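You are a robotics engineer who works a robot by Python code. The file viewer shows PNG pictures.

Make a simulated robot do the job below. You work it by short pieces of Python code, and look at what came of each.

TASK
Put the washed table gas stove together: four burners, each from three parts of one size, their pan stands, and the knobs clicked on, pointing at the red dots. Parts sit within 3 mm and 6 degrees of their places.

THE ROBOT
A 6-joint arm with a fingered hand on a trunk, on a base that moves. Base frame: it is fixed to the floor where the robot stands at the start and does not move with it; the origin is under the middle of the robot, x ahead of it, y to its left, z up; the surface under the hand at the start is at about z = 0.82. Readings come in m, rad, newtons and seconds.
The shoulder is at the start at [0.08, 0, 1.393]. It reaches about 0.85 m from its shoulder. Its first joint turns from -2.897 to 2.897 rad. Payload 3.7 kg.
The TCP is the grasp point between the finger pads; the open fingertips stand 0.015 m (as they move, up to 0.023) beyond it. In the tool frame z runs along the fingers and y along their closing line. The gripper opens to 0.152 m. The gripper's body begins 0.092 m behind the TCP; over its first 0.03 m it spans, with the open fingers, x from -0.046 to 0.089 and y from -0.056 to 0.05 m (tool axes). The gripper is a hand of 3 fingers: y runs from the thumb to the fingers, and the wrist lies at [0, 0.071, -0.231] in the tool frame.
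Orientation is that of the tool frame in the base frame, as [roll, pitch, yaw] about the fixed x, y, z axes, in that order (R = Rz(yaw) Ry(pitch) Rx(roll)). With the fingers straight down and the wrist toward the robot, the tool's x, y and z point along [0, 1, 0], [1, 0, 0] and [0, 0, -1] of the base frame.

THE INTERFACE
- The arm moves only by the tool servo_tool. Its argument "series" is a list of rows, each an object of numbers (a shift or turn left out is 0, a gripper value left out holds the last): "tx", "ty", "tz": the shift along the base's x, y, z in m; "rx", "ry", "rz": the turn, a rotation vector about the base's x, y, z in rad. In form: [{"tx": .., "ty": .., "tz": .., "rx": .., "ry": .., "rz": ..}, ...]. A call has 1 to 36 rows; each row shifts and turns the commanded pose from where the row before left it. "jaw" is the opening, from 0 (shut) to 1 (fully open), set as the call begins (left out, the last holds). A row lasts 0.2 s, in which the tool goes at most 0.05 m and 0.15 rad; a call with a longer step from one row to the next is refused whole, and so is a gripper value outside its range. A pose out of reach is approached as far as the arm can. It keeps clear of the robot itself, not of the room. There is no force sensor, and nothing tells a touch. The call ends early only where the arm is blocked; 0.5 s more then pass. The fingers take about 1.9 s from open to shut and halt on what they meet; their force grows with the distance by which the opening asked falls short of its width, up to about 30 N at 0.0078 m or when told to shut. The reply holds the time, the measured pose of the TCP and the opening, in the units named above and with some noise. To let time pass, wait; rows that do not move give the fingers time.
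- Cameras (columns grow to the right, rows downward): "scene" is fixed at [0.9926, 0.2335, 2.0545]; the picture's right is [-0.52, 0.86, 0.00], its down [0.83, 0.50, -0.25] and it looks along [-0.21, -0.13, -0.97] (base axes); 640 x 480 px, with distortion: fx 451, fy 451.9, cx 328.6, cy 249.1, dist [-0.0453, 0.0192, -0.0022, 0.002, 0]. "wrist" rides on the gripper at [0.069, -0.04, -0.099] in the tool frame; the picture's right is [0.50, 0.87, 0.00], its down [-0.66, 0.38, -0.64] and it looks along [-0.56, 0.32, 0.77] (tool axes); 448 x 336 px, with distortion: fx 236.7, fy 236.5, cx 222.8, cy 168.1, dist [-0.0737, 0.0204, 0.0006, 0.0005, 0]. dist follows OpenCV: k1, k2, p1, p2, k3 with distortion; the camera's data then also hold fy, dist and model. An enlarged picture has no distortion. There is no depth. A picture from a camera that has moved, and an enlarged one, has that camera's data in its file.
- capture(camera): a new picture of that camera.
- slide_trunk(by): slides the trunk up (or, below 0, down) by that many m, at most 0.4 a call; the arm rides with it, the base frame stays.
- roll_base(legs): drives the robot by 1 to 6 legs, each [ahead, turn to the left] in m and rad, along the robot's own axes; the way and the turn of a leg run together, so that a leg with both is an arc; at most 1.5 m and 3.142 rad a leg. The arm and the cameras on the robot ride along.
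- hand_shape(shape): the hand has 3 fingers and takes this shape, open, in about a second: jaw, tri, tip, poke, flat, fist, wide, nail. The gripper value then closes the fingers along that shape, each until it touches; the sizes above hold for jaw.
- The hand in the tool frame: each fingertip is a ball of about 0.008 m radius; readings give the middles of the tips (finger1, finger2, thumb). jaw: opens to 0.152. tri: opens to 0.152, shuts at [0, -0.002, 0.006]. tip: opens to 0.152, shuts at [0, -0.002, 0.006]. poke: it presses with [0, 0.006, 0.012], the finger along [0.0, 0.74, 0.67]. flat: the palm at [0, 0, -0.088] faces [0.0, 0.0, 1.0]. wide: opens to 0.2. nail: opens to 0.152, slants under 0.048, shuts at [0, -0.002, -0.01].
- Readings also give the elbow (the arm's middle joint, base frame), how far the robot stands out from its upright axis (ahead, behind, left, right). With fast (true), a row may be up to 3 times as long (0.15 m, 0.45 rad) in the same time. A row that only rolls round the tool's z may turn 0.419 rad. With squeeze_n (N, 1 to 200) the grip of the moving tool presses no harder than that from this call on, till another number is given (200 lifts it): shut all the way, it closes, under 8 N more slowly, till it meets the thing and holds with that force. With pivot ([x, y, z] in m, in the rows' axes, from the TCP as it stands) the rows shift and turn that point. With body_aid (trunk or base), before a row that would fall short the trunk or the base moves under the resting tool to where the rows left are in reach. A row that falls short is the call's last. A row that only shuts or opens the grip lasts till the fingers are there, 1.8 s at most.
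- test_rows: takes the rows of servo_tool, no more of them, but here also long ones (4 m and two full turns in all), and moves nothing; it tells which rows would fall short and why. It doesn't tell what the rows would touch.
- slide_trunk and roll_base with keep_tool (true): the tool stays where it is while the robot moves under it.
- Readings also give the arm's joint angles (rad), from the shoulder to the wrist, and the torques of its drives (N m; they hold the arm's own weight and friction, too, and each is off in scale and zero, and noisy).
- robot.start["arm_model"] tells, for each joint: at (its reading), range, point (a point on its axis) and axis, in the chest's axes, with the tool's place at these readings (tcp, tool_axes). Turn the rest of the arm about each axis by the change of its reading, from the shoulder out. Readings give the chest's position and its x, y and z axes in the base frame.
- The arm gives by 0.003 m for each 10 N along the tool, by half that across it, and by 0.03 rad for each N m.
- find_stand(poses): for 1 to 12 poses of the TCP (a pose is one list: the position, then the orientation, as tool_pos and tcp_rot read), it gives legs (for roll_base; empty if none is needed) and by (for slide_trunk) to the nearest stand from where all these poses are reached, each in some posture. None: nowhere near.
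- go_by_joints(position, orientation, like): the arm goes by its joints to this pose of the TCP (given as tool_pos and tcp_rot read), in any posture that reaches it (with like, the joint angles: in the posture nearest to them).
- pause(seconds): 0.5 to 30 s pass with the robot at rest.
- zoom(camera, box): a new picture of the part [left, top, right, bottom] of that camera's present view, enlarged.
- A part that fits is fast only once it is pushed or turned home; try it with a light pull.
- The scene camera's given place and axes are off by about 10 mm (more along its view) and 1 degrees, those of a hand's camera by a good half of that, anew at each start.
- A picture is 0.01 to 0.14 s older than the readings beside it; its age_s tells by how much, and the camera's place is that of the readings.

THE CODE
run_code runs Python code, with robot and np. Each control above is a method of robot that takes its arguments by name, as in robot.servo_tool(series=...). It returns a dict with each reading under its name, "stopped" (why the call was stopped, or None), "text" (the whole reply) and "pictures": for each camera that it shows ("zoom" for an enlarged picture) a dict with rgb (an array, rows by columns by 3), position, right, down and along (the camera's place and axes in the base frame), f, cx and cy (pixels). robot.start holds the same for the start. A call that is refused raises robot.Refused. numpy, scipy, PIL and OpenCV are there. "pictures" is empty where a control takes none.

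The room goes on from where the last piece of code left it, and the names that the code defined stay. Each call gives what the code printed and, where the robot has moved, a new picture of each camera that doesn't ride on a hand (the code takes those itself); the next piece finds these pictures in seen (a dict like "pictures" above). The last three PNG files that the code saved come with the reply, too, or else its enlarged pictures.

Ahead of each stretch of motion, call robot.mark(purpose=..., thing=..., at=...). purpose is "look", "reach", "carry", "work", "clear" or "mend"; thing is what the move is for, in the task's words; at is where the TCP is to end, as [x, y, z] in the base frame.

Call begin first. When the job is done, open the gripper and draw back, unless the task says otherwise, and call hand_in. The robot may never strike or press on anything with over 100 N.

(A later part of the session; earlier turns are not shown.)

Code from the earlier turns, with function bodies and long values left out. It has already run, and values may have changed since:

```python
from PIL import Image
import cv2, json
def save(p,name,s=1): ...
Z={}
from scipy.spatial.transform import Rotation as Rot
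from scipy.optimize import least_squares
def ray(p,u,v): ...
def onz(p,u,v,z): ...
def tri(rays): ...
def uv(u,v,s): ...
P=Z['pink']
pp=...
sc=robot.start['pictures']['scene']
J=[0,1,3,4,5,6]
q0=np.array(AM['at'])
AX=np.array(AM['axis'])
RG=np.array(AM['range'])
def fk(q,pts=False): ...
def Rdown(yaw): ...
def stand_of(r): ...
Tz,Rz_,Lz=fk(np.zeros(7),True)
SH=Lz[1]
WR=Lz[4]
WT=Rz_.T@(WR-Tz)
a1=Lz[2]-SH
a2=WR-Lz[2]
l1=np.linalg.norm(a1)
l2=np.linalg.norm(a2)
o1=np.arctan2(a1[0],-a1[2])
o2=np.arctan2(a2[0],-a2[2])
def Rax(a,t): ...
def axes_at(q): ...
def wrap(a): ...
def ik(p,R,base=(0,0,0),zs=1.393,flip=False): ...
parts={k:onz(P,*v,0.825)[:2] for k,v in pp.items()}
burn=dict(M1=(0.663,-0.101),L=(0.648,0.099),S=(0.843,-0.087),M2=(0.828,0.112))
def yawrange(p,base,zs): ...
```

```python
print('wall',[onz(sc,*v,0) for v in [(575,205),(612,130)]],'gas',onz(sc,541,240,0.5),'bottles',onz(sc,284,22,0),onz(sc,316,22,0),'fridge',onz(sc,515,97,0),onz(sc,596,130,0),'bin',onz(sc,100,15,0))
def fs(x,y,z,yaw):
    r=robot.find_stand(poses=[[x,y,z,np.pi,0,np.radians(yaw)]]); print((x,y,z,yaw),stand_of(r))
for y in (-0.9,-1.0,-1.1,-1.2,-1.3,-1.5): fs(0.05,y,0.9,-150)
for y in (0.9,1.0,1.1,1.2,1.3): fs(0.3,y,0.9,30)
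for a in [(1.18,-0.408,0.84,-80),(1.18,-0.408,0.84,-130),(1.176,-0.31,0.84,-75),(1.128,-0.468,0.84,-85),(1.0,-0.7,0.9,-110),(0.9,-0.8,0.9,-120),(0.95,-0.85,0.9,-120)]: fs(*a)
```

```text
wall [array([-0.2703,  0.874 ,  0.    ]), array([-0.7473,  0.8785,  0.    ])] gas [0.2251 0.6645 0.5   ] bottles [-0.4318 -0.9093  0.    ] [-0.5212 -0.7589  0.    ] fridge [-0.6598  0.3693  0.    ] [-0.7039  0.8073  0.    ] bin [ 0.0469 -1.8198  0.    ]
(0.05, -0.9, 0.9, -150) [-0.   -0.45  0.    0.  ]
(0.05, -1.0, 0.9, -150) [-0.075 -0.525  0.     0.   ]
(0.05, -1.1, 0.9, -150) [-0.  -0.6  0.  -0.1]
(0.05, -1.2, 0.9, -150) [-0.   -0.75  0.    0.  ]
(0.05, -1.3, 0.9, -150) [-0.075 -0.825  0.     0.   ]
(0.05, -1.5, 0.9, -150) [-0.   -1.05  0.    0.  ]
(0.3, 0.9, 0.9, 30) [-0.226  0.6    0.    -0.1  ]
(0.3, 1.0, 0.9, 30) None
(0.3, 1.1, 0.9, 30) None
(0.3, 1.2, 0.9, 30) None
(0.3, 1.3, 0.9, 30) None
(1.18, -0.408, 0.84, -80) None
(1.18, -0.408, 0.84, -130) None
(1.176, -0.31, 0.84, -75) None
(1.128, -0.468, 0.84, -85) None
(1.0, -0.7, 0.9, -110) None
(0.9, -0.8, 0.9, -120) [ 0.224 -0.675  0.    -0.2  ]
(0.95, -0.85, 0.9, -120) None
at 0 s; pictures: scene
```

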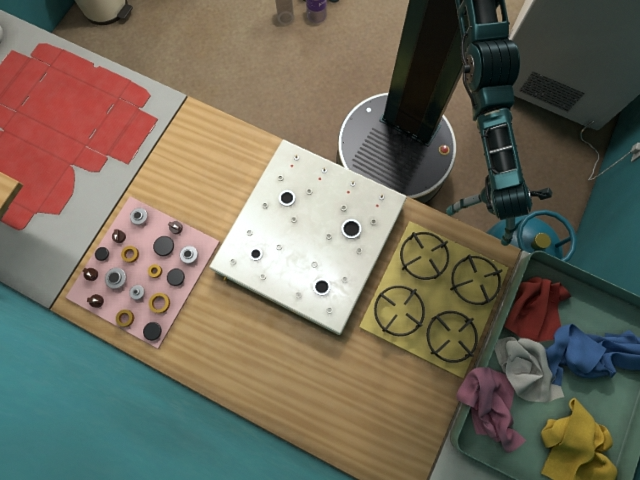

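```python
def feas(p,base,zs,dmax=0.595):
    ok=[]
    for yd in range(-150,130,5):
        s=ik(p,Rdown(np.radians(yd)),base,zs)
        if s and s[1]>0.06 and s[3]<dmax and s[0][6]>0 and s[2][2]>0.98 and s[2][0]>base[0]+0.04: ok.append(yd)
    return (ok[0],ok[-1]) if len(ok)>1 else None
for bx in (0.33,0.38,0.43,0.49):
  for zs in (1.25,1.3,1.35,1.4,1.45):
    base=(bx,-0.205,0.07)
    print(bx,zs,'picks',{k:feas([*v,0.835],base,zs) for k,v in parts.items() if feas([*v,0.835],base,zs)})
    print('      places',{k:(feas([*v,0.89],base,zs),feas([*v,0.95],base,zs)) for k,v in burn.items() if feas([*v,0.89],base,zs) and feas([*v,0.95],base,zs)})
```

```text
0.33 1.25 picks {'bM1': (-105, -35), 'bM2': (-85, 15), 'cS': (-90, -75), 'kL': (-90, -15), 'kM1': (-85, -40), 'n1': (-55, -15)}
      places {'M2': ((-40, 30), (-35, 15))}
0.33 1.3 picks {'bM1': (-105, -50), 'bM2': (-85, 0), 'kL': (-95, -35), 'kM1': (-85, -60), 'n1': (-95, 5)}
      places {'L': ((20, 25), (-20, 0)), 'S': ((-60, 0), (-60, -15)), 'M2': ((-40, 45), (-40, 25))}
0.33 1.35 picks {'bM1': (-105, -75), 'bM2': (-85, -20), 'kL': (-95, -55), 'n1': (-95, -5)}
      places {'M1': ((-55, 0), (-50, -25)), 'L': ((-25, 40), (-25, 20)), 'S': ((-60, 15), (-60, 0)), 'M2': ((-40, 55), (-40, 40))}
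0.33 1.4 picks {'bM2': (-85, -45), 'n1': (-95, -30)}
      places {'M1': ((-35, 10), (-55, -5)), 'L': ((-25, 55), (-25, 35)), 'S': ((-65, 30), (-60, 10)), 'M2': ((-40, 35), (-40, 55))}
0.33 1.45 picks {'n1': (-100, -65)}
      places {'M1': ((-25, 25), (-35, 10)), 'L': ((-30, 70), (-25, 50)), 'S': ((-65, 50), (-65, 25)), 'M2': ((-45, 10), (-40, 35))}
0.38 1.25 picks {'bM1': (-95, -15), 'bM2': (-25, -10), 'cM1': (-100, -55), 'cS': (-90, -30), 'kL': (-65, -10), 'kM1': (-85, 0), 'n2': (-105, -60)}
      places {'M2': ((-5, 20), (-30, 0))}
0.38 1.3 picks {'bM1': (-105, -20), 'bM2': (-85, 5), 'cM1': (-100, -75), 'cS': (-90, -45), 'kL': (-95, 5), 'kM1': (-85, -15), 'n1': (-95, -15), 'n2': (-105, -80)}
      places {'S': ((-35, -5), (-55, -30)), 'M2': ((-35, 35), (-35, 20))}
0.38 1.35 picks {'bM1': (-110, -40), 'bM2': (-85, 20), 'cS': (-90, -70), 'kL': (-95, -15), 'kM1': (-85, -35), 'n1': (-95, 5)}
      places {'L': ((-20, 45), (-15, 25)), 'S': ((-60, 5), (-60, -10)), 'M2': ((-35, 50), (-35, 30))}
0.38 1.4 picks {'bM1': (-110, -65), 'bM2': (-85, -5), 'kL': (-95, -40), 'kM1': (-85, -70), 'n1': (-100, 10)}
      places {'L': ((-20, 55), (-20, 40)), 'S': ((-60, 20), (-60, 5)), 'M2': ((-40, 70), (-35, 45))}
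0.38 1.45 picks {'bM2': (-90, -35), 'kL': (-100, -80), 'n1': (-100, -25)}
      places {'L': ((-20, 70), (-20, 55)), 'S': ((-65, 40), (-60, 20)), 'M2': ((-40, 45), (-40, 75))}
0.43 1.25 picks {'bM1': (-50, -35), 'bL': (-100, -80), 'bS': (-90, -50), 'cM1': (-100, -20), 'cS': (-85, 5), 'cL': (-85, -25), 'kS': (-105, -85), 'kM1': (-45, -5), 'n2': (-105, -30)}
      places {}
0.43 1.3 picks {'bM1': (-110, -20), 'bM2': (-65, -10), 'bS': (-90, -70), 'cM1': (-100, -35), 'cS': (-90, -5), 'cL': (-85, -45), 'kL': (-95, -10), 'kM1': (-85, 15), 'n1': (-50, -25), 'n2': (-105, -45)}
      places {'M2': ((-30, 30), (-30, 10))}
0.43 1.35 picks {'bM1': (-110, -5), 'bM2': (-85, 5), 'cM1': (-100, -55), 'cS': (-90, -25), 'cL': (-85, -70), 'kL': (-95, 10), 'kM1': (-85, 5), 'n1': (-100, -10), 'n2': (-110, -65)}
      places {'L': ((-10, 45), (-10, 30)), 'S': ((-60, 5), (-55, -15)), 'M2': ((-30, 45), (-30, 30))}
0.43 1.4 picks {'bM1': (-110, -30), 'bM2': (-90, 45), 'cM1': (-105, -90), 'cS': (-95, -50), 'kL': (-95, 0), 'kM1': (-85, -20), 'n1': (-100, 10), 'n2': (-110, -100)}
      places {'L': ((-15, 60), (-10, 45)), 'S': ((-60, 15), (-60, 0)), 'M2': ((-35, 60), (-30, 40))}
0.43 1.45 picks {'bM1': (-115, -60), 'bM2': (-90, 0), 'kL': (-100, -35), 'kM1': (-90, -55), 'n1': (-100, 15)}
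      places {'L': ((-15, 75), (-15, 60)), 'S': ((-60, 30), (-60, 15)), 'M2': ((-35, 85), (-35, 55))}
0.49 1.25 picks {'bL': (-100, -30), 'bS': (-90, -5), 'cM1': (-60, -25), 'cS': (-25, -20), 'cL': (-70, 5), 'cM2': (-90, -60), 'kS': (-105, -40), 'kM2': (-80, -30), 'n2': (-70, -30), 'n3': (-105, -80)}
      places {}
0.49 1.3 picks {'bM1': (-95, -40), 'bL': (-100, -45), 'bS': (-90, -20), 'cM1': (-100, -5), 'cS': (-90, -5), 'cL': (-85, 5), 'kL': (-50, -25), 'kS': (-110, -55), 'kM1': (-85, -5), 'kM2': (-80, -50), 'n2': (-110, -5)}
      places {'M2': ((-5, 30), (-20, 5))}
0.49 1.35 picks {'bM1': (-115, -20), 'bM2': (-90, -5), 'bL': (-100, -65), 'bS': (-95, -40), 'cM1': (-105, -10), 'cS': (-95, 20), 'cL': (-85, -15), 'kL': (-100, -10), 'kS': (-110, -75), 'kM1': (-85, 10), 'n1': (-100, -25), 'n2': (-110, -25)}
      places {'L': ((0, 55), (0, 35)), 'S': ((-55, 0), (-50, -20)), 'M2': ((-25, 40), (-25, 25))}
0.49 1.4 picks {'bM1': (-115, 15), 'bM2': (-90, 10), 'bS': (-95, -70), 'cM1': (-105, -35), 'cS': (-95, -5), 'cL': (-85, -40), 'kL': (-100, 10), 'kM1': (-85, 30), 'n1': (-105, -10), 'n2': (-110, -50)}
      places {'L': ((-5, 70), (0, 55)), 'S': ((-55, 15), (-55, 0)), 'M2': ((-30, 55), (-25, 40))}
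0.49 1.45 picks {'bM1': (-115, -25), 'bM2': (-90, 45), 'cM1': (-105, -70), 'cS': (-95, -35), 'kL': (-100, 15), 'kM1': (-90, -5), 'n1': (-105, 15), 'n2': (-115, -85)}
      places {'L': ((-5, 85), (-5, 65)), 'S': ((-55, 30), (-55, 10)), 'M2': ((-30, 75), (-25, 55))}
at 0 s; pictures: none, as the robot has not moved
```

```python
def elbow_ok(el,base):
    Rb=Rax([0,0,1],base[2]); e=Rb.T@(el-np.array([base[0],base[1],0]))
    return e[0]
def feas(p,base,zs,dmax=0.597,ex=0.03):
    ok=[]
    for yd in range(-130,100,5):
        s=ik(p,Rdown(np.radians(yd)),base,zs)
        if s and s[1]>0.06 and s[3]<dmax and s[0][6]>0 and s[2][2]>0.98 and elbow_ok(s[2],base)>ex: ok.append(yd)
    return (ok[0],ok[-1]) if len(ok)>1 else None
for bx,by in [(0.33,-0.2),(0.36,-0.2),(0.39,-0.2),(0.36,-0.27),(0.39,-0.26),(0.33,-0.3)]:
  for hd in (0.07,-0.5):
    for zs in (1.32,1.36,1.40):
        base=(bx,by,hd)
        a=feas([*burn['M1'],0.89],base,zs);b=feas([*burn['M1'],0.95],base,zs)
        if a and b: print(base,zs,a,b,{k:feas([*parts[k],0.835],base,zs) for k in('bM1','bM2','cM1','kM1')})
```

```text
(0.33, -0.2, 0.07) 1.36 (-60, 0) (-55, -20) {'bM1': (-105, -80), 'bM2': (-85, -25), 'cM1': None, 'kM1': None}
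(0.33, -0.2, 0.07) 1.4 (-45, 10) (-55, -5) {'bM1': None, 'bM2': (-90, -45), 'cM1': None, 'kM1': None}
(0.33, -0.2, -0.5) 1.36 (-50, 10) (-45, -10) {'bM1': (-100, -65), 'bM2': (-80, -25), 'cM1': None, 'kM1': None}
(0.33, -0.2, -0.5) 1.4 (-50, 20) (-50, 5) {'bM1': (-105, -100), 'bM2': (-85, -45), 'cM1': None, 'kM1': None}
(0.36, -0.2, 0.07) 1.4 (-10, 10) (-35, -5) {'bM1': (-110, -80), 'bM2': (-90, -20), 'cM1': None, 'kM1': None}
(0.36, -0.2, -0.5) 1.36 (-45, 10) (-45, -10) {'bM1': (-105, -45), 'bM2': (-80, 0), 'cM1': None, 'kM1': (-80, -65)}
(0.36, -0.2, -0.5) 1.4 (-50, 20) (-45, 5) {'bM1': (-105, -65), 'bM2': (-85, -20), 'cM1': None, 'kM1': None}
(0.39, -0.2, -0.5) 1.36 (-45, 10) (-15, -10) {'bM1': (-105, -20), 'bM2': (-80, 25), 'cM1': None, 'kM1': (-80, -35)}
(0.39, -0.2, -0.5) 1.4 (-45, 25) (-45, 5) {'bM1': (-105, -45), 'bM2': (-85, 5), 'cM1': None, 'kM1': (-85, -55)}
(0.36, -0.27, 0.07) 1.36 (-40, 15) (-40, -5) {'bM1': (-100, -25), 'bM2': (-80, 10), 'cM1': None, 'kM1': (-80, -50)}
(0.36, -0.27, 0.07) 1.4 (-45, 30) (-40, 10) {'bM1': (-100, -45), 'bM2': (-80, -10), 'cM1': None, 'kM1': None}
(0.36, -0.27, -0.5) 1.32 (0, 15) (-30, -15) {'bM1': (-95, 0), 'bM2': (-75, 25), 'cM1': (-90, -75), 'kM1': (-75, -35)}
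(0.36, -0.27, -0.5) 1.36 (-35, 25) (-35, 5) {'bM1': (-95, -15), 'bM2': (-75, 5), 'cM1': None, 'kM1': (-75, -60)}
(0.36, -0.27, -0.5) 1.4 (-35, 35) (-35, 20) {'bM1': (-95, -35), 'bM2': (-75, -15), 'cM1': None, 'kM1': None}
(0.39, -0.26, 0.07) 1.36 (-15, 15) (-10, -5) {'bM1': (-105, -10), 'bM2': (-80, 40), 'cM1': (-95, -70), 'kM1': (-80, -25)}
(0.39, -0.26, 0.07) 1.4 (-5, 30) (-35, 10) {'bM1': (-105, -30), 'bM2': (-80, 15), 'cM1': None, 'kM1': (-80, -45)}
(0.39, -0.26, -0.5) 1.36 (-35, 25) (-30, 5) {'bM1': (-95, 5), 'bM2': (-75, 35), 'cM1': (-90, -65), 'kM1': (-75, -30)}
(0.39, -0.26, -0.5) 1.4 (-35, 35) (-35, 20) {'bM1': (-100, -20), 'bM2': (-75, 10), 'cM1': None, 'kM1': (-75, -55)}
(0.33, -0.3, 0.07) 1.32 (-10, 10) (-35, -20) {'bM1': (-95, -20), 'bM2': (-75, 5), 'cM1': None, 'kM1': (-75, -60)}
(0.33, -0.3, 0.07) 1.36 (-40, 20) (-35, 0) {'bM1': (-95, -35), 'bM2': (-75, -10), 'cM1': None, 'kM1': None}
(0.33, -0.3, 0.07) 1.4 (-40, 30) (-40, 15) {'bM1': (-100, -60), 'bM2': (-75, -30), 'cM1': None, 'kM1': None}
(0.33, -0.3, -0.5) 1.32 (-35, 20) (-30, -5) {'bM1': (-90, -15), 'bM2': (-70, 0), 'cM1': None, 'kM1': None}
(0.33, -0.3, -0.5) 1.36 (-35, 30) (-35, 10) {'bM1': (-90, -30), 'bM2': (-70, -20), 'cM1': None, 'kM1': None}
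(0.33, -0.3, -0.5) 1.4 (-35, 40) (-35, 25) {'bM1': (-95, -50), 'bM2': (-75, -40), 'cM1': None, 'kM1': None}
at 0 s; pictures: none, as the robot has not moved
```

```python
import time, pickle
def mosaic(cam,n=4,region=None,F=None):
    Wd,Hd=(448,336) if cam=='wrist' else (640,480)
    x0,y0,x1,y1=region or (0,0,Wd,Hd)
    tw,th=Wd/n,Hd/n
    nx=max(1,int(np.ceil((x1-x0-tw)/(tw*0.88)))+1); ny=max(1,int(np.ceil((y1-y0-th)/(th*0.88)))+1)
    tiles=[]
    for yy in (np.linspace(y0,y1-th,ny) if ny>1 else [np.clip((y0+y1-th)/2,0,Hd-th)]):
        for xx in (np.linspace(x0,x1-tw,nx) if nx>1 else [np.clip((x0+x1-tw)/2,0,Wd-tw)]):
            tiles.append(robot.zoom(camera=cam,box=[int(round(xx)),int(round(yy)),int(round(xx+tw)),int(round(yy+th))])['pictures']['zoom'])
    F=F or (236.7 if cam=='wrist' else 451)*n
    ex=np.array([[(-t['cx'])/t['f'],(-t['cy'])/t['f'],(t['rgb'].shape[1]-1-t['cx'])/t['f'],(t['rgb'].shape[0]-1-t['cy'])/t['f']] for t in tiles])
    cx=-np.floor(ex[:,0].min()*F);cy=-np.floor(ex[:,1].min()*F);w=int(ex[:,2].max()*F+cx);h=int(ex[:,3].max()*F+cy)
    acc=np.zeros((h,w,3),np.float32);wt=np.zeros((h,w),np.float32)
    for t in tiles:
        s=F/t['f'];A=np.array([[s,0,cx-s*t['cx']],[0,s,cy-s*t['cy']]])
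        hh,ww=t['rgb'].shape[:2]
        m=np.minimum(np.minimum(np.arange(hh),np.arange(hh)[::-1])[:,None],np.minimum(np.arange(ww),np.arange(ww)[::-1])[None]).astype(np.float32)
        m=np.clip(m-1,0,40)**2
        mm=cv2.warpAffine(m,A,(w,h)); acc+=cv2.warpAffine(t['rgb'].astype(np.float32),A,(w,h),flags=cv2.INTER_CUBIC,borderMode=cv2.BORDER_REPLICATE)*mm[...,None]; wt+=mm
    t=tiles[0]
    return dict(rgb=np.clip(acc/np.maximum(wt,1e-6)[...,None],0,255).astype(np.uint8),f=F,cx=cx,cy=cy,position=np.array(t['position']),right=np.array(t['right']),down=np.array(t['down']),along=np.array(t['along']),cam=cam,ntiles=len(tiles))
V={}
t=time.time()
V['s0']=mosaic('scene',5,(55,130,520,380)); print(time.time()-t,V['s0']['rgb'].shape,V['s0']['ntiles'])
V['w0']=mosaic('wrist',4,(112,0,448,310)); print(time.time()-t,V['w0']['rgb'].shape,V['w0']['ntiles'])
save(V['s0'],'s0.png',0.6);save(V['w0'],'w0.png',0.8)
```

```text
17.91606330871582 (1279, 2365, 3) 12
37.44324970245361 (1326, 1443, 3) 20
at 0 s; pictures: s0.png, w0.png
```

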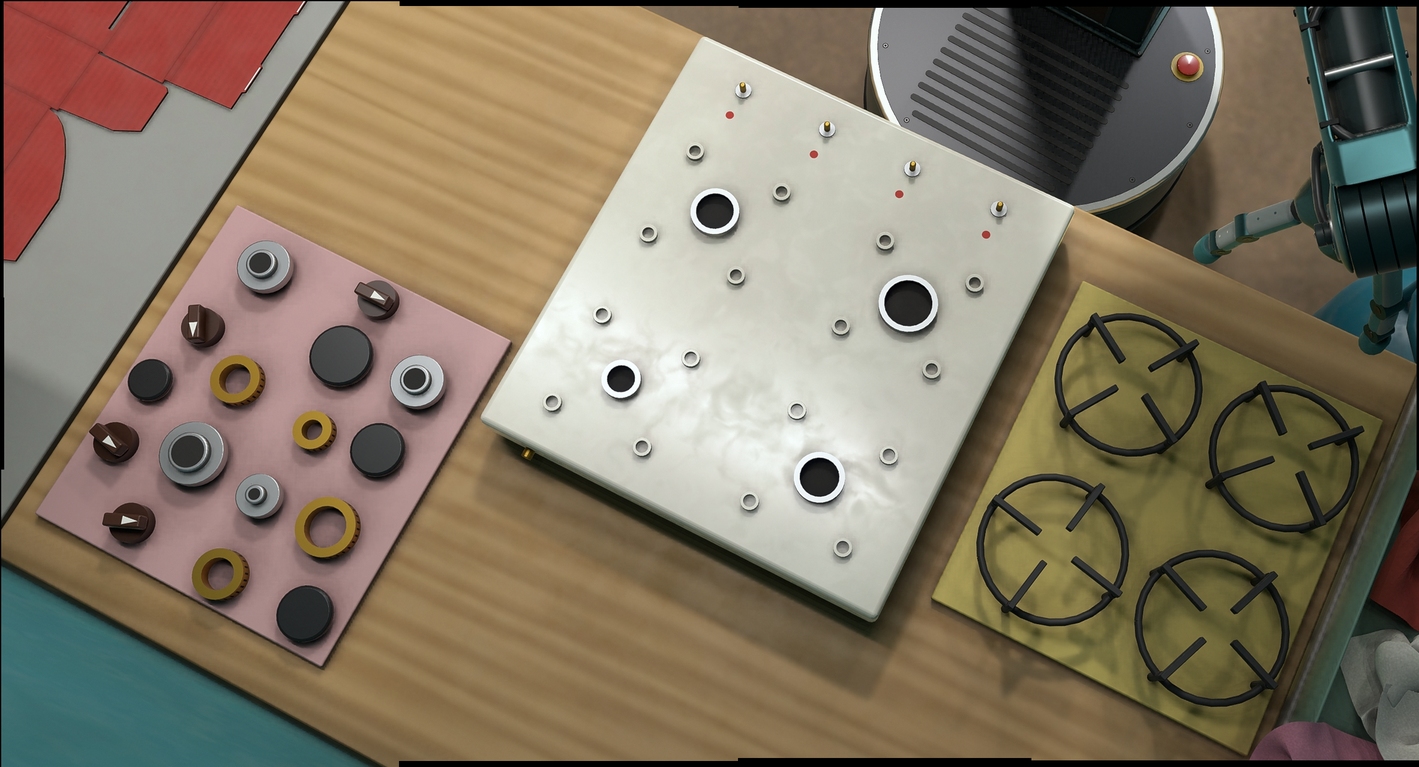

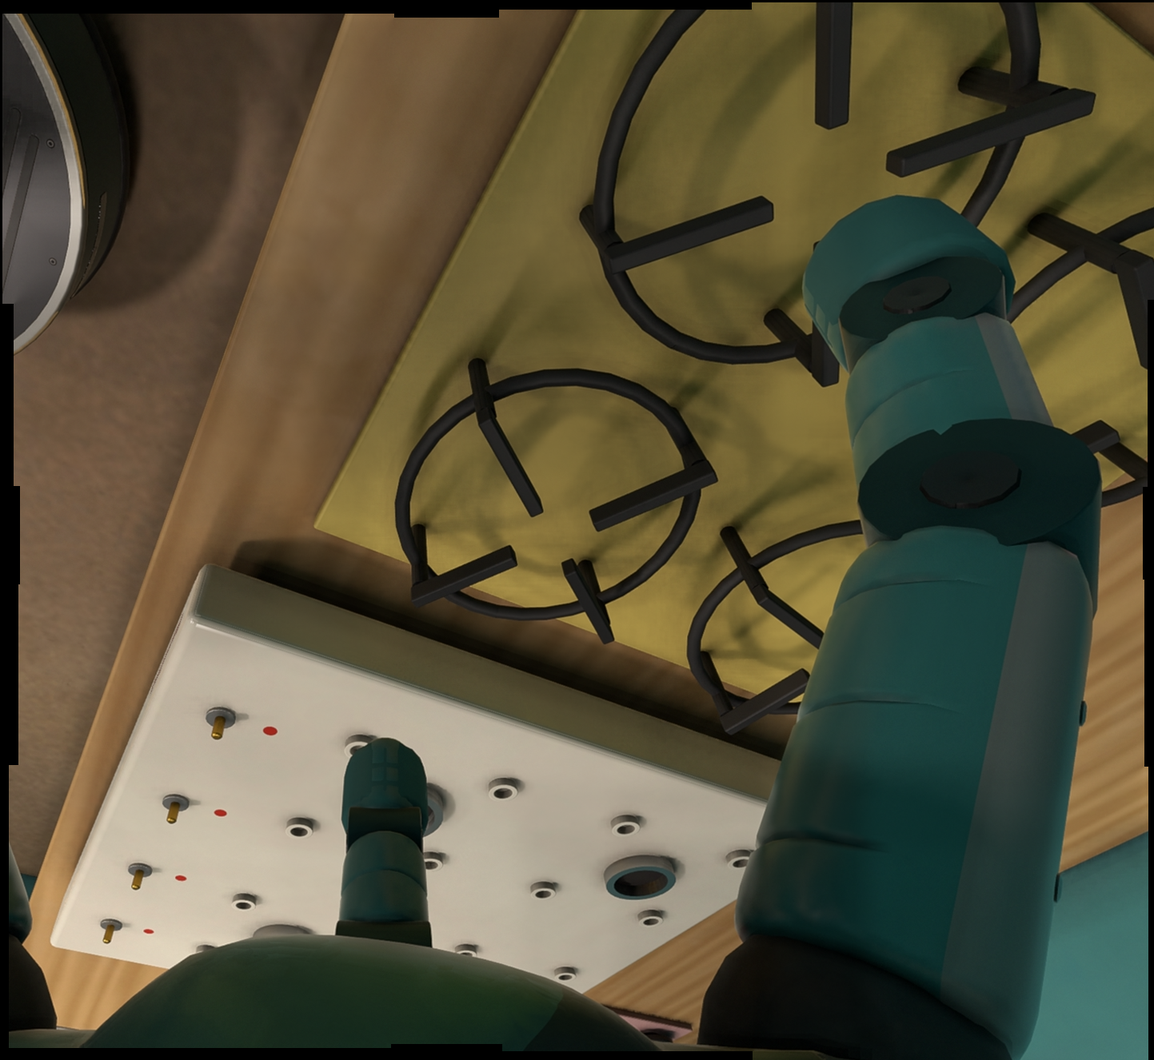

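```python
LOG=[]
def st(r,show=True):
    global CUR
    CUR=r; LOG.append({k:v for k,v in r.items() if k not in('pictures','text')})
    if show: print('t',r['t'],'pos',r['tool_pos'],'rot',np.round(np.degrees(r['tcp_rot']),2),'gap',r['finger_gap'],'base',r['robot x, y, heading'],'chest z',r['chest position'][2],'q',r['joint angles'],'stopped',r['stopped'])
    return r
robot.mark(purpose='reach',thing='burner base',at=[0.98,-0.15,1.03])
r=st(robot.roll_base(legs=[[0,-0.533]])); print(r['text'])
V['w1']=mosaic('wrist',4); V['w1']['rd']=LOG[-1]; save(V['w1'],'w1.png',0.7)
```

```text
t 2.1 pos [0.5942, 0.0839, 1.0286] rot [179.97   0.    59.59] gap 0.1519 base [-0.0006, 0.0033, -0.529] chest z 1.3924 q [-0.679, 1.25, 0.0, 0.225, 0.463, -2.009, 0.763] stopped None
t: 2.1
tool_pos: [0.5942, 0.0839, 1.0286]
tcp_rot: [3.141, 0.0, 1.04]
finger_gap: 0.1519
shape: jaw
fingertips: [[0.0729, 0.0413, 0.0065], [-0.0731, 0.0423, 0.0056], [0.0008, -0.0839, 0.006]]
joint angles: [-0.679, 1.25, 0.0, 0.225, 0.463, -2.009, 0.763]
joint torques: [0.39, 22.07, 0.85, 4.4, 0.47, -0.16, 0.07]
elbow: [0.4016, 0.0091, 1.3208]
trunk travel left (down, up): [-0.753, 0.087]
robot x, y, heading: [-0.0006, 0.0033, -0.529]
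stands out: [0.603, 0.268, 0.468, 0.304]
chest position: [0.0008, -0.0006, 1.3924]
chest axes: [[0.8625, -0.506, 0.0001], [0.506, 0.8625, -0.0006], [0.0002, 0.0006, 1.0]]
at 2 s; pictures: scene, w1.png
```

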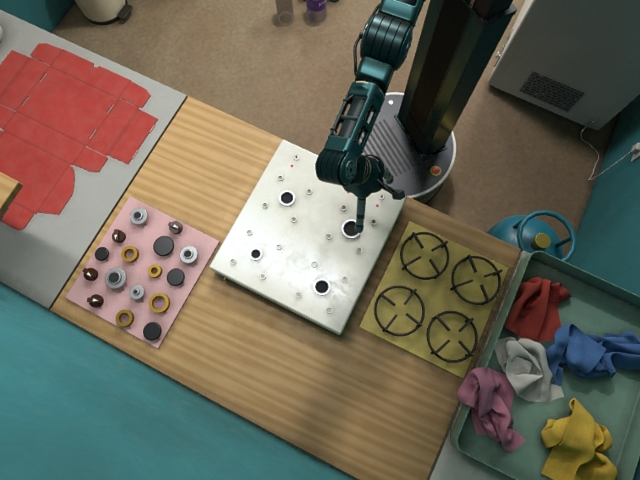

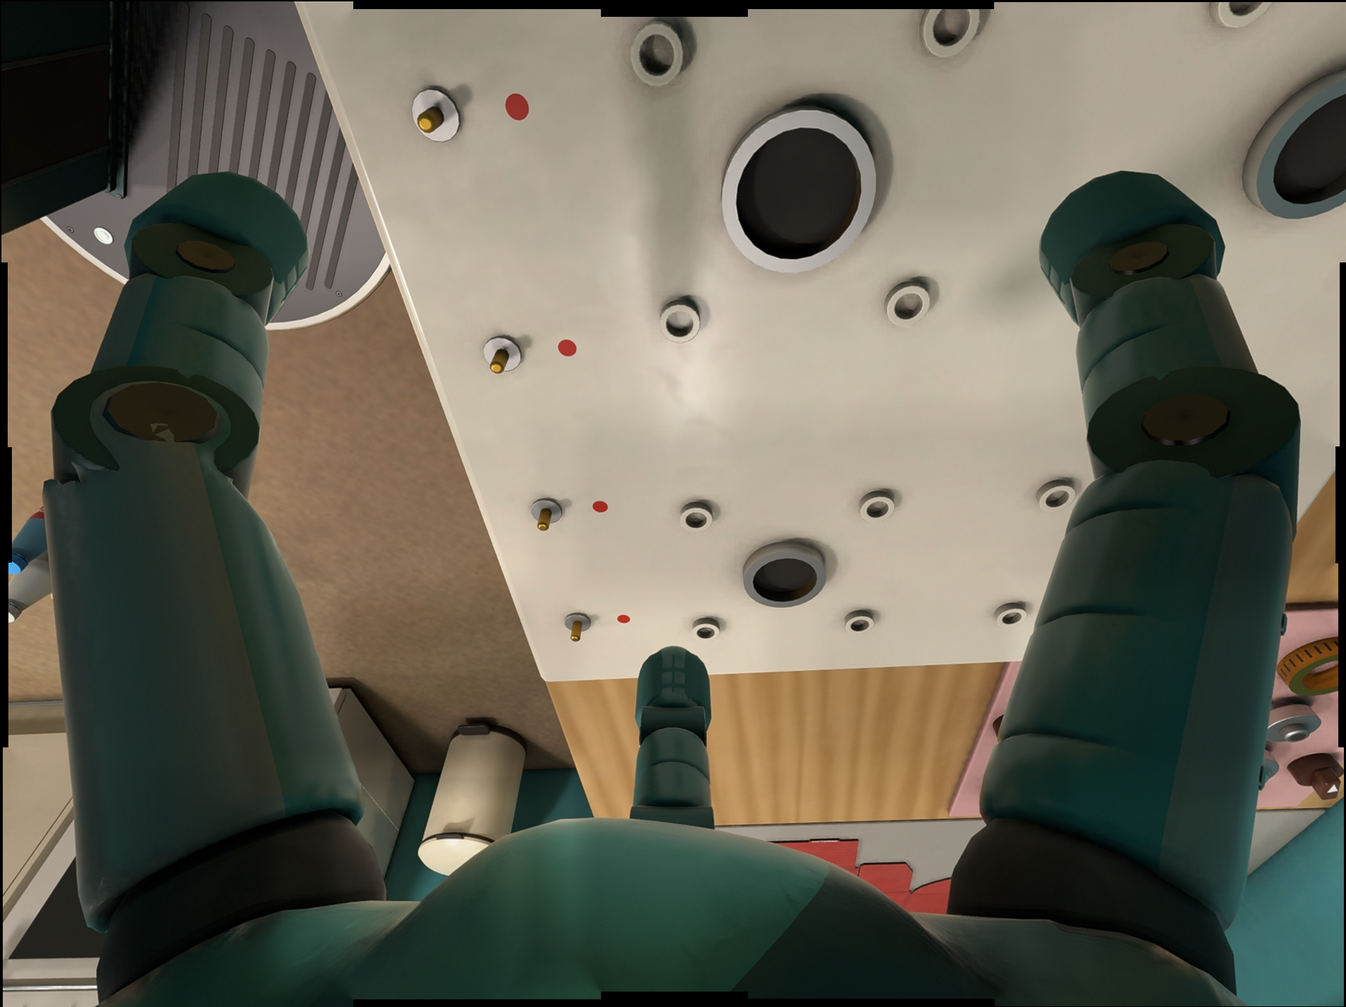

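```python
r=st(robot.roll_base(legs=[[0.453,0]]))
V['w2']=mosaic('wrist',4); V['w2']['rd']=LOG[-1]; save(V['w2'],'w2.png',0.7)
```

```text
t 5.3 pos [0.9884, -0.1524, 1.0268] rot [-179.91   -0.06   59.24] gap 0.1519 base [0.3925, -0.2286, -0.536] chest z 1.3927 q [-0.679, 1.25, 0.0, 0.225, 0.463, -2.009, 0.763] stopped None
at 5 s; pictures: scene, w2.png
```

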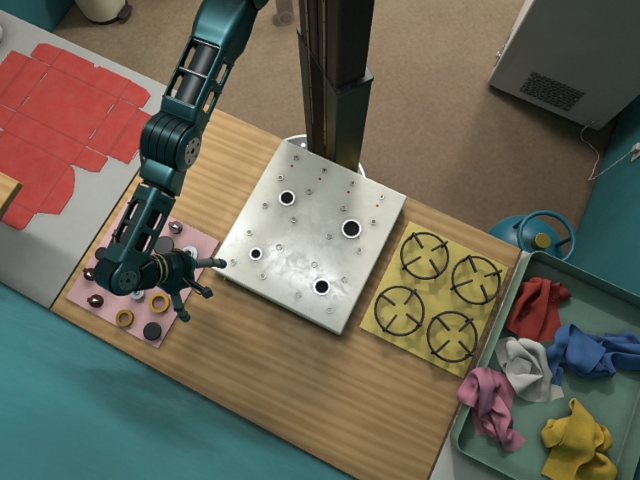

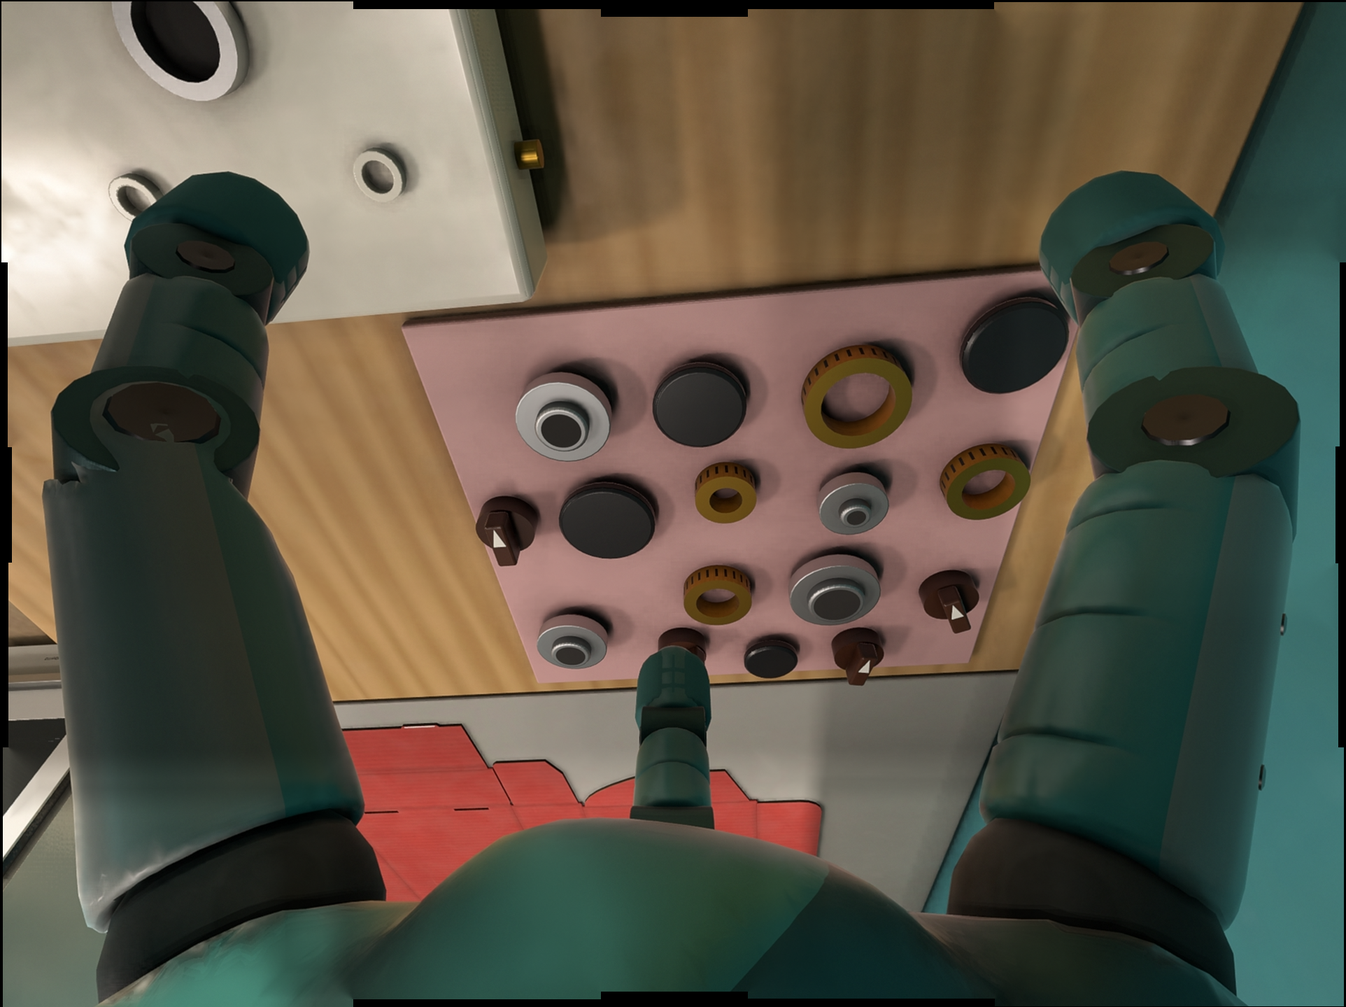

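```python
for k in ('w0','w1','w2'):
    v=V[k]; rd=v.get('rd',robot.start); Rt=Rot.from_euler('xyz',rd['tcp_rot']).as_matrix()
    Rc=np.array([v['right'],v['down'],v['along']]).T
    print(k,Rt.T@(v['position']-np.array(rd['tool_pos'])),(Rt.T@Rc).T.ravel())
SC={'s0':0.6,'w0':0.8,'w1':0.7,'w2':0.7}
OBS={'s0':dict(d1=(729.5,115),d2=(813.5,154.5),d3=(899,194),d4=(986,234.5),M1a=(694.5,151.5),M1b=(781.5,192),M1c=(736,275.5),M1d=(648.5,233.5),La=(885,241),Lb=(974.5,283),Lc=(932,370),Ld=(840.5,326),
 Sa=(602,315),Sb=(691,358.5),Sc=(642,447.5),Sd=(553,402.5),M2a=(797,411),M2b=(889,456),M2c=(842.5,548),M2d=(749.5,501.5),M1=(715,211.5),L=(908.5,303),M2=(819.5,477.5),S=(621,379),
 bM1=(260,263),bM2=(414,379),bL=(188,453),bS=(255,494),cM1=(235,379),cS=(312,430),cL=(325,527),cM2=(217,573),kL=(340,355),kS=(149,379),kM1=(376,449),kM2=(303,613),p1=(511,342),p2=(237,206),p3=(37,514),y1=(1083,282)),
 'w1':dict(d4=(517,106.5),d3=(567.5,348),d2=(600,506.5),d1=(623.5,619),Lb=(657,54),La=(680,321),Ld=(907.5,303),M1b=(696,517),M1a=(706,629),M1c=(877,505.5),M1d=(859.5,622),Sb=(1056,495),Sa=(1011,615),L=(799,192),M1=(784.5,579)),
 'w0':dict(d4=(270,731),d3=(220.5,813),d2=(180.5,878),d1=(148.5,931.5),Lc=(503,790),La=(299,828),M2b=(626,826),M2a=(543,891),M2d=(650,918),M1b=(244,903),M2=(640,882),Sc=(565,974),y1=(314,527)),
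 'w2':dict(Sd=(378,174),bM2=(561,429),bL=(836,603),bS=(855,516),bM1=(571,655),cM1=(718,601),cS=(725,499),cL=(857,404),cM2=(985,488),kL=(607,521),kS=(770,660),kM1=(698,407),kM2=(1014,349),p1=(402,326),p2=(537,683),p3=(969,663))}
def corr(v,c):
    Rc=np.array([v['right'],v['down'],v['along']]).T
    U,_,Vt=np.linalg.svd(Rc);Rc=U@Vt
    return np.array(v['position'])+Rc@c[:3], Rc@Rot.from_rotvec(c[3:6]).as_matrix()
def proj_(o,Rc,v,X):
    Y=(np.asarray(X)-o)@Rc
    return np.stack([Y[...,0]/Y[...,2]*v['f']+v['cx'],Y[...,1]/Y[...,2]*v['f']+v['cy']],-1)
names=sorted({n for o in OBS.values() for n in o if sum(n in oo for oo in OBS.values())>1})
X0=[]
for n in names: X0.append(tri([ray(V[k],*uv(*OBS[k][n],SC[k])) for k in OBS if n in OBS[k]])[0])
X0=np.array(X0)
def res(x):
    cs,cw=x[:6],x[6:12];nv=x[12:30].reshape(3,6);X=x[30:].reshape(-1,3);r=[]
    for k in OBS:
        c=cs if k[0]=='s' else cw+nv[int(k[1])]
        o,Rc=corr(V[k],c)
        for n,p in OBS[k].items():
            if n in names: r+=list((proj_(o,Rc,V[k],X[names.index(n)])-uv(*p,SC[k]))/1.2)
    r+=list(cs/np.array([.01,.01,.015,.017,.017,.017]))+list(cw/np.array([.005,.005,.007,.01,.01,.01]))+list((nv/np.array([.0005]*3+[.001]*3)).ravel())
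    return np.array(r)
sol=least_squares(res,np.r_[np.zeros(30),X0.ravel()],loss='soft_l1',x_scale=0.001)
print('rms',np.sqrt(np.mean(sol.fun**2)));print('scene',sol.x[:6]);print('wrist',sol.x[6:12]);print(sol.x[12:30].reshape(3,6))
cov=np.linalg.inv(sol.jac.T@sol.jac);sd=np.sqrt(np.diag(cov));print('sd',sd[:12])
LM={n:x for n,x in zip(names,sol.x[30:].reshape(-1,3))}
for i,n in enumerate(names): print(n,LM[n],sd[30+3*i:33+3*i])
CS,CW=sol.x[:6].copy(),sol.x[6:12].copy()
```

```text
w0 [ 0.0686 -0.0391 -0.0996] [ 0.5012  0.8654 -0.001  -0.6619  0.3827 -0.6445 -0.5573  0.3237  0.7646]
w1 [ 0.069  -0.0386 -0.0999] [ 0.4997  0.8663  0.0011 -0.6625  0.3829 -0.6439 -0.5581  0.3209  0.7652]
w2 [ 0.0684 -0.0406 -0.1014] [ 0.4992  0.8665 -0.0011 -0.6626  0.3808 -0.645  -0.5584  0.3226  0.7642]
rms 0.2861305120198513
scene [ 0.     -0.0012  0.      0.0079 -0.0002  0.0021]
wrist [ 0.0011 -0.0015 -0.0024 -0.0131 -0.0047  0.0015]
[[-0.      0.     -0.0001 -0.0002 -0.0002  0.0001]
 [ 0.     -0.      0.0001  0.0001  0.0002 -0.0002]
 [-0.     -0.     -0.     -0.     -0.      0.0001]]
sd [0.0078 0.0078 0.0066 0.0058 0.006  0.002  0.0027 0.0042 0.0051 0.0049 0.0058 0.0038]
L [0.6407 0.0953 0.8783] [0.0028 0.0025 0.0065]
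La [0.5983 0.045  0.8741] [0.0027 0.0023 0.0062]
Lb [0.5912 0.1363 0.8743] [0.0027 0.0024 0.0066]
Lc [0.6831 0.144  0.8752] [0.003  0.0025 0.0062]
Ld [0.6898 0.0519 0.8743] [0.0028 0.0025 0.0062]
M1 [ 0.6555 -0.1043  0.8794] [0.0028 0.0024 0.0064]
M1a [ 0.6134 -0.1544  0.8741] [0.0028 0.0024 0.0064]
M1b [ 0.6063 -0.0622  0.875 ] [0.0027 0.0023 0.0063]
M1c [ 0.6978 -0.0552  0.875 ] [0.0028 0.0025 0.0063]
M1d [ 0.7047 -0.1465  0.8756] [0.0029 0.0025 0.0065]
M2 [0.8199 0.1082 0.8803] [0.0032 0.0027 0.0066]
M2a [0.7779 0.0592 0.8758] [0.0031 0.0026 0.0065]
M2b [0.7712 0.1507 0.8757] [0.0032 0.0026 0.0064]
M2d [0.8692 0.0661 0.8761] [0.0032 0.0028 0.0068]
Sa [ 0.7925 -0.14    0.876 ] [0.003  0.0026 0.0066]
Sb [ 0.7854 -0.0485  0.8754] [0.003  0.0026 0.0064]
Sc [ 0.8772 -0.0411  0.8767] [0.0032 0.0028 0.007 ]
Sd [ 0.8833 -0.1334  0.873 ] [0.0032 0.0027 0.0069]
bL [ 1.09   -0.4004  0.8455] [0.0033 0.0035 0.0066]
bM1 [ 0.9107 -0.4563  0.8431] [0.0031 0.0033 0.0065]
bM2 [ 0.9277 -0.2661  0.8402] [0.003  0.0033 0.0069]
bS [ 1.0894 -0.3243  0.8463] [0.0033 0.0033 0.0066]
cL [ 1.0819 -0.2571  0.8344] [0.0033 0.0032 0.0068]
cM1 [ 1.0139 -0.4127  0.8323] [0.0032 0.0035 0.0067]
cM2 [ 1.1654 -0.316   0.833 ] [0.0035 0.0033 0.0066]
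cS [ 1.0158 -0.3216  0.8332] [0.0031 0.0034 0.0067]
d1 [ 0.5638 -0.1467  0.8721] [0.0027 0.0023 0.0064]
d2 [ 0.557  -0.0574  0.8716] [0.0027 0.0023 0.0063]
d3 [0.5503 0.0321 0.8716] [0.0026 0.0023 0.0062]
d4 [0.5434 0.1217 0.8713] [0.0026 0.0023 0.0061]
kL [ 0.9439 -0.347   0.823 ] [0.0031 0.0034 0.0067]
kM1 [ 0.9999 -0.2642  0.8238] [0.0031 0.0037 0.0074]
kM2 [ 1.1544 -0.2282  0.8323] [0.0036 0.0031 0.0067]
kS [ 1.055  -0.4833  0.8294] [0.0033 0.0037 0.0068]
p1 [ 0.8496 -0.2186  0.8155] [0.003  0.0028 0.0067]
p2 [ 0.8731 -0.5245  0.8197] [0.0031 0.0037 0.0067]
p3 [ 1.2077 -0.4939  0.8259] [0.0036 0.0041 0.0072]
y1 [0.5171 0.2205 0.8171] [0.0028 0.0025 0.0061]
at 5 s; pictures: none, as the robot has not moved
```

```python
for n,b in dict(a=[150,115,255,195],b=[255,95,360,175],c=[215,150,335,235]).items():
    r=robot.zoom(camera='wrist',box=b); p=r['pictures']['zoom']; Z['w2'+n]=p
    Image.fromarray(p['rgb'][::-1,::-1]).resize((1120,832),Image.LANCZOS).save(n+'.png')
```

```text
at 5 s; pictures: a.png, b.png, c.png
```

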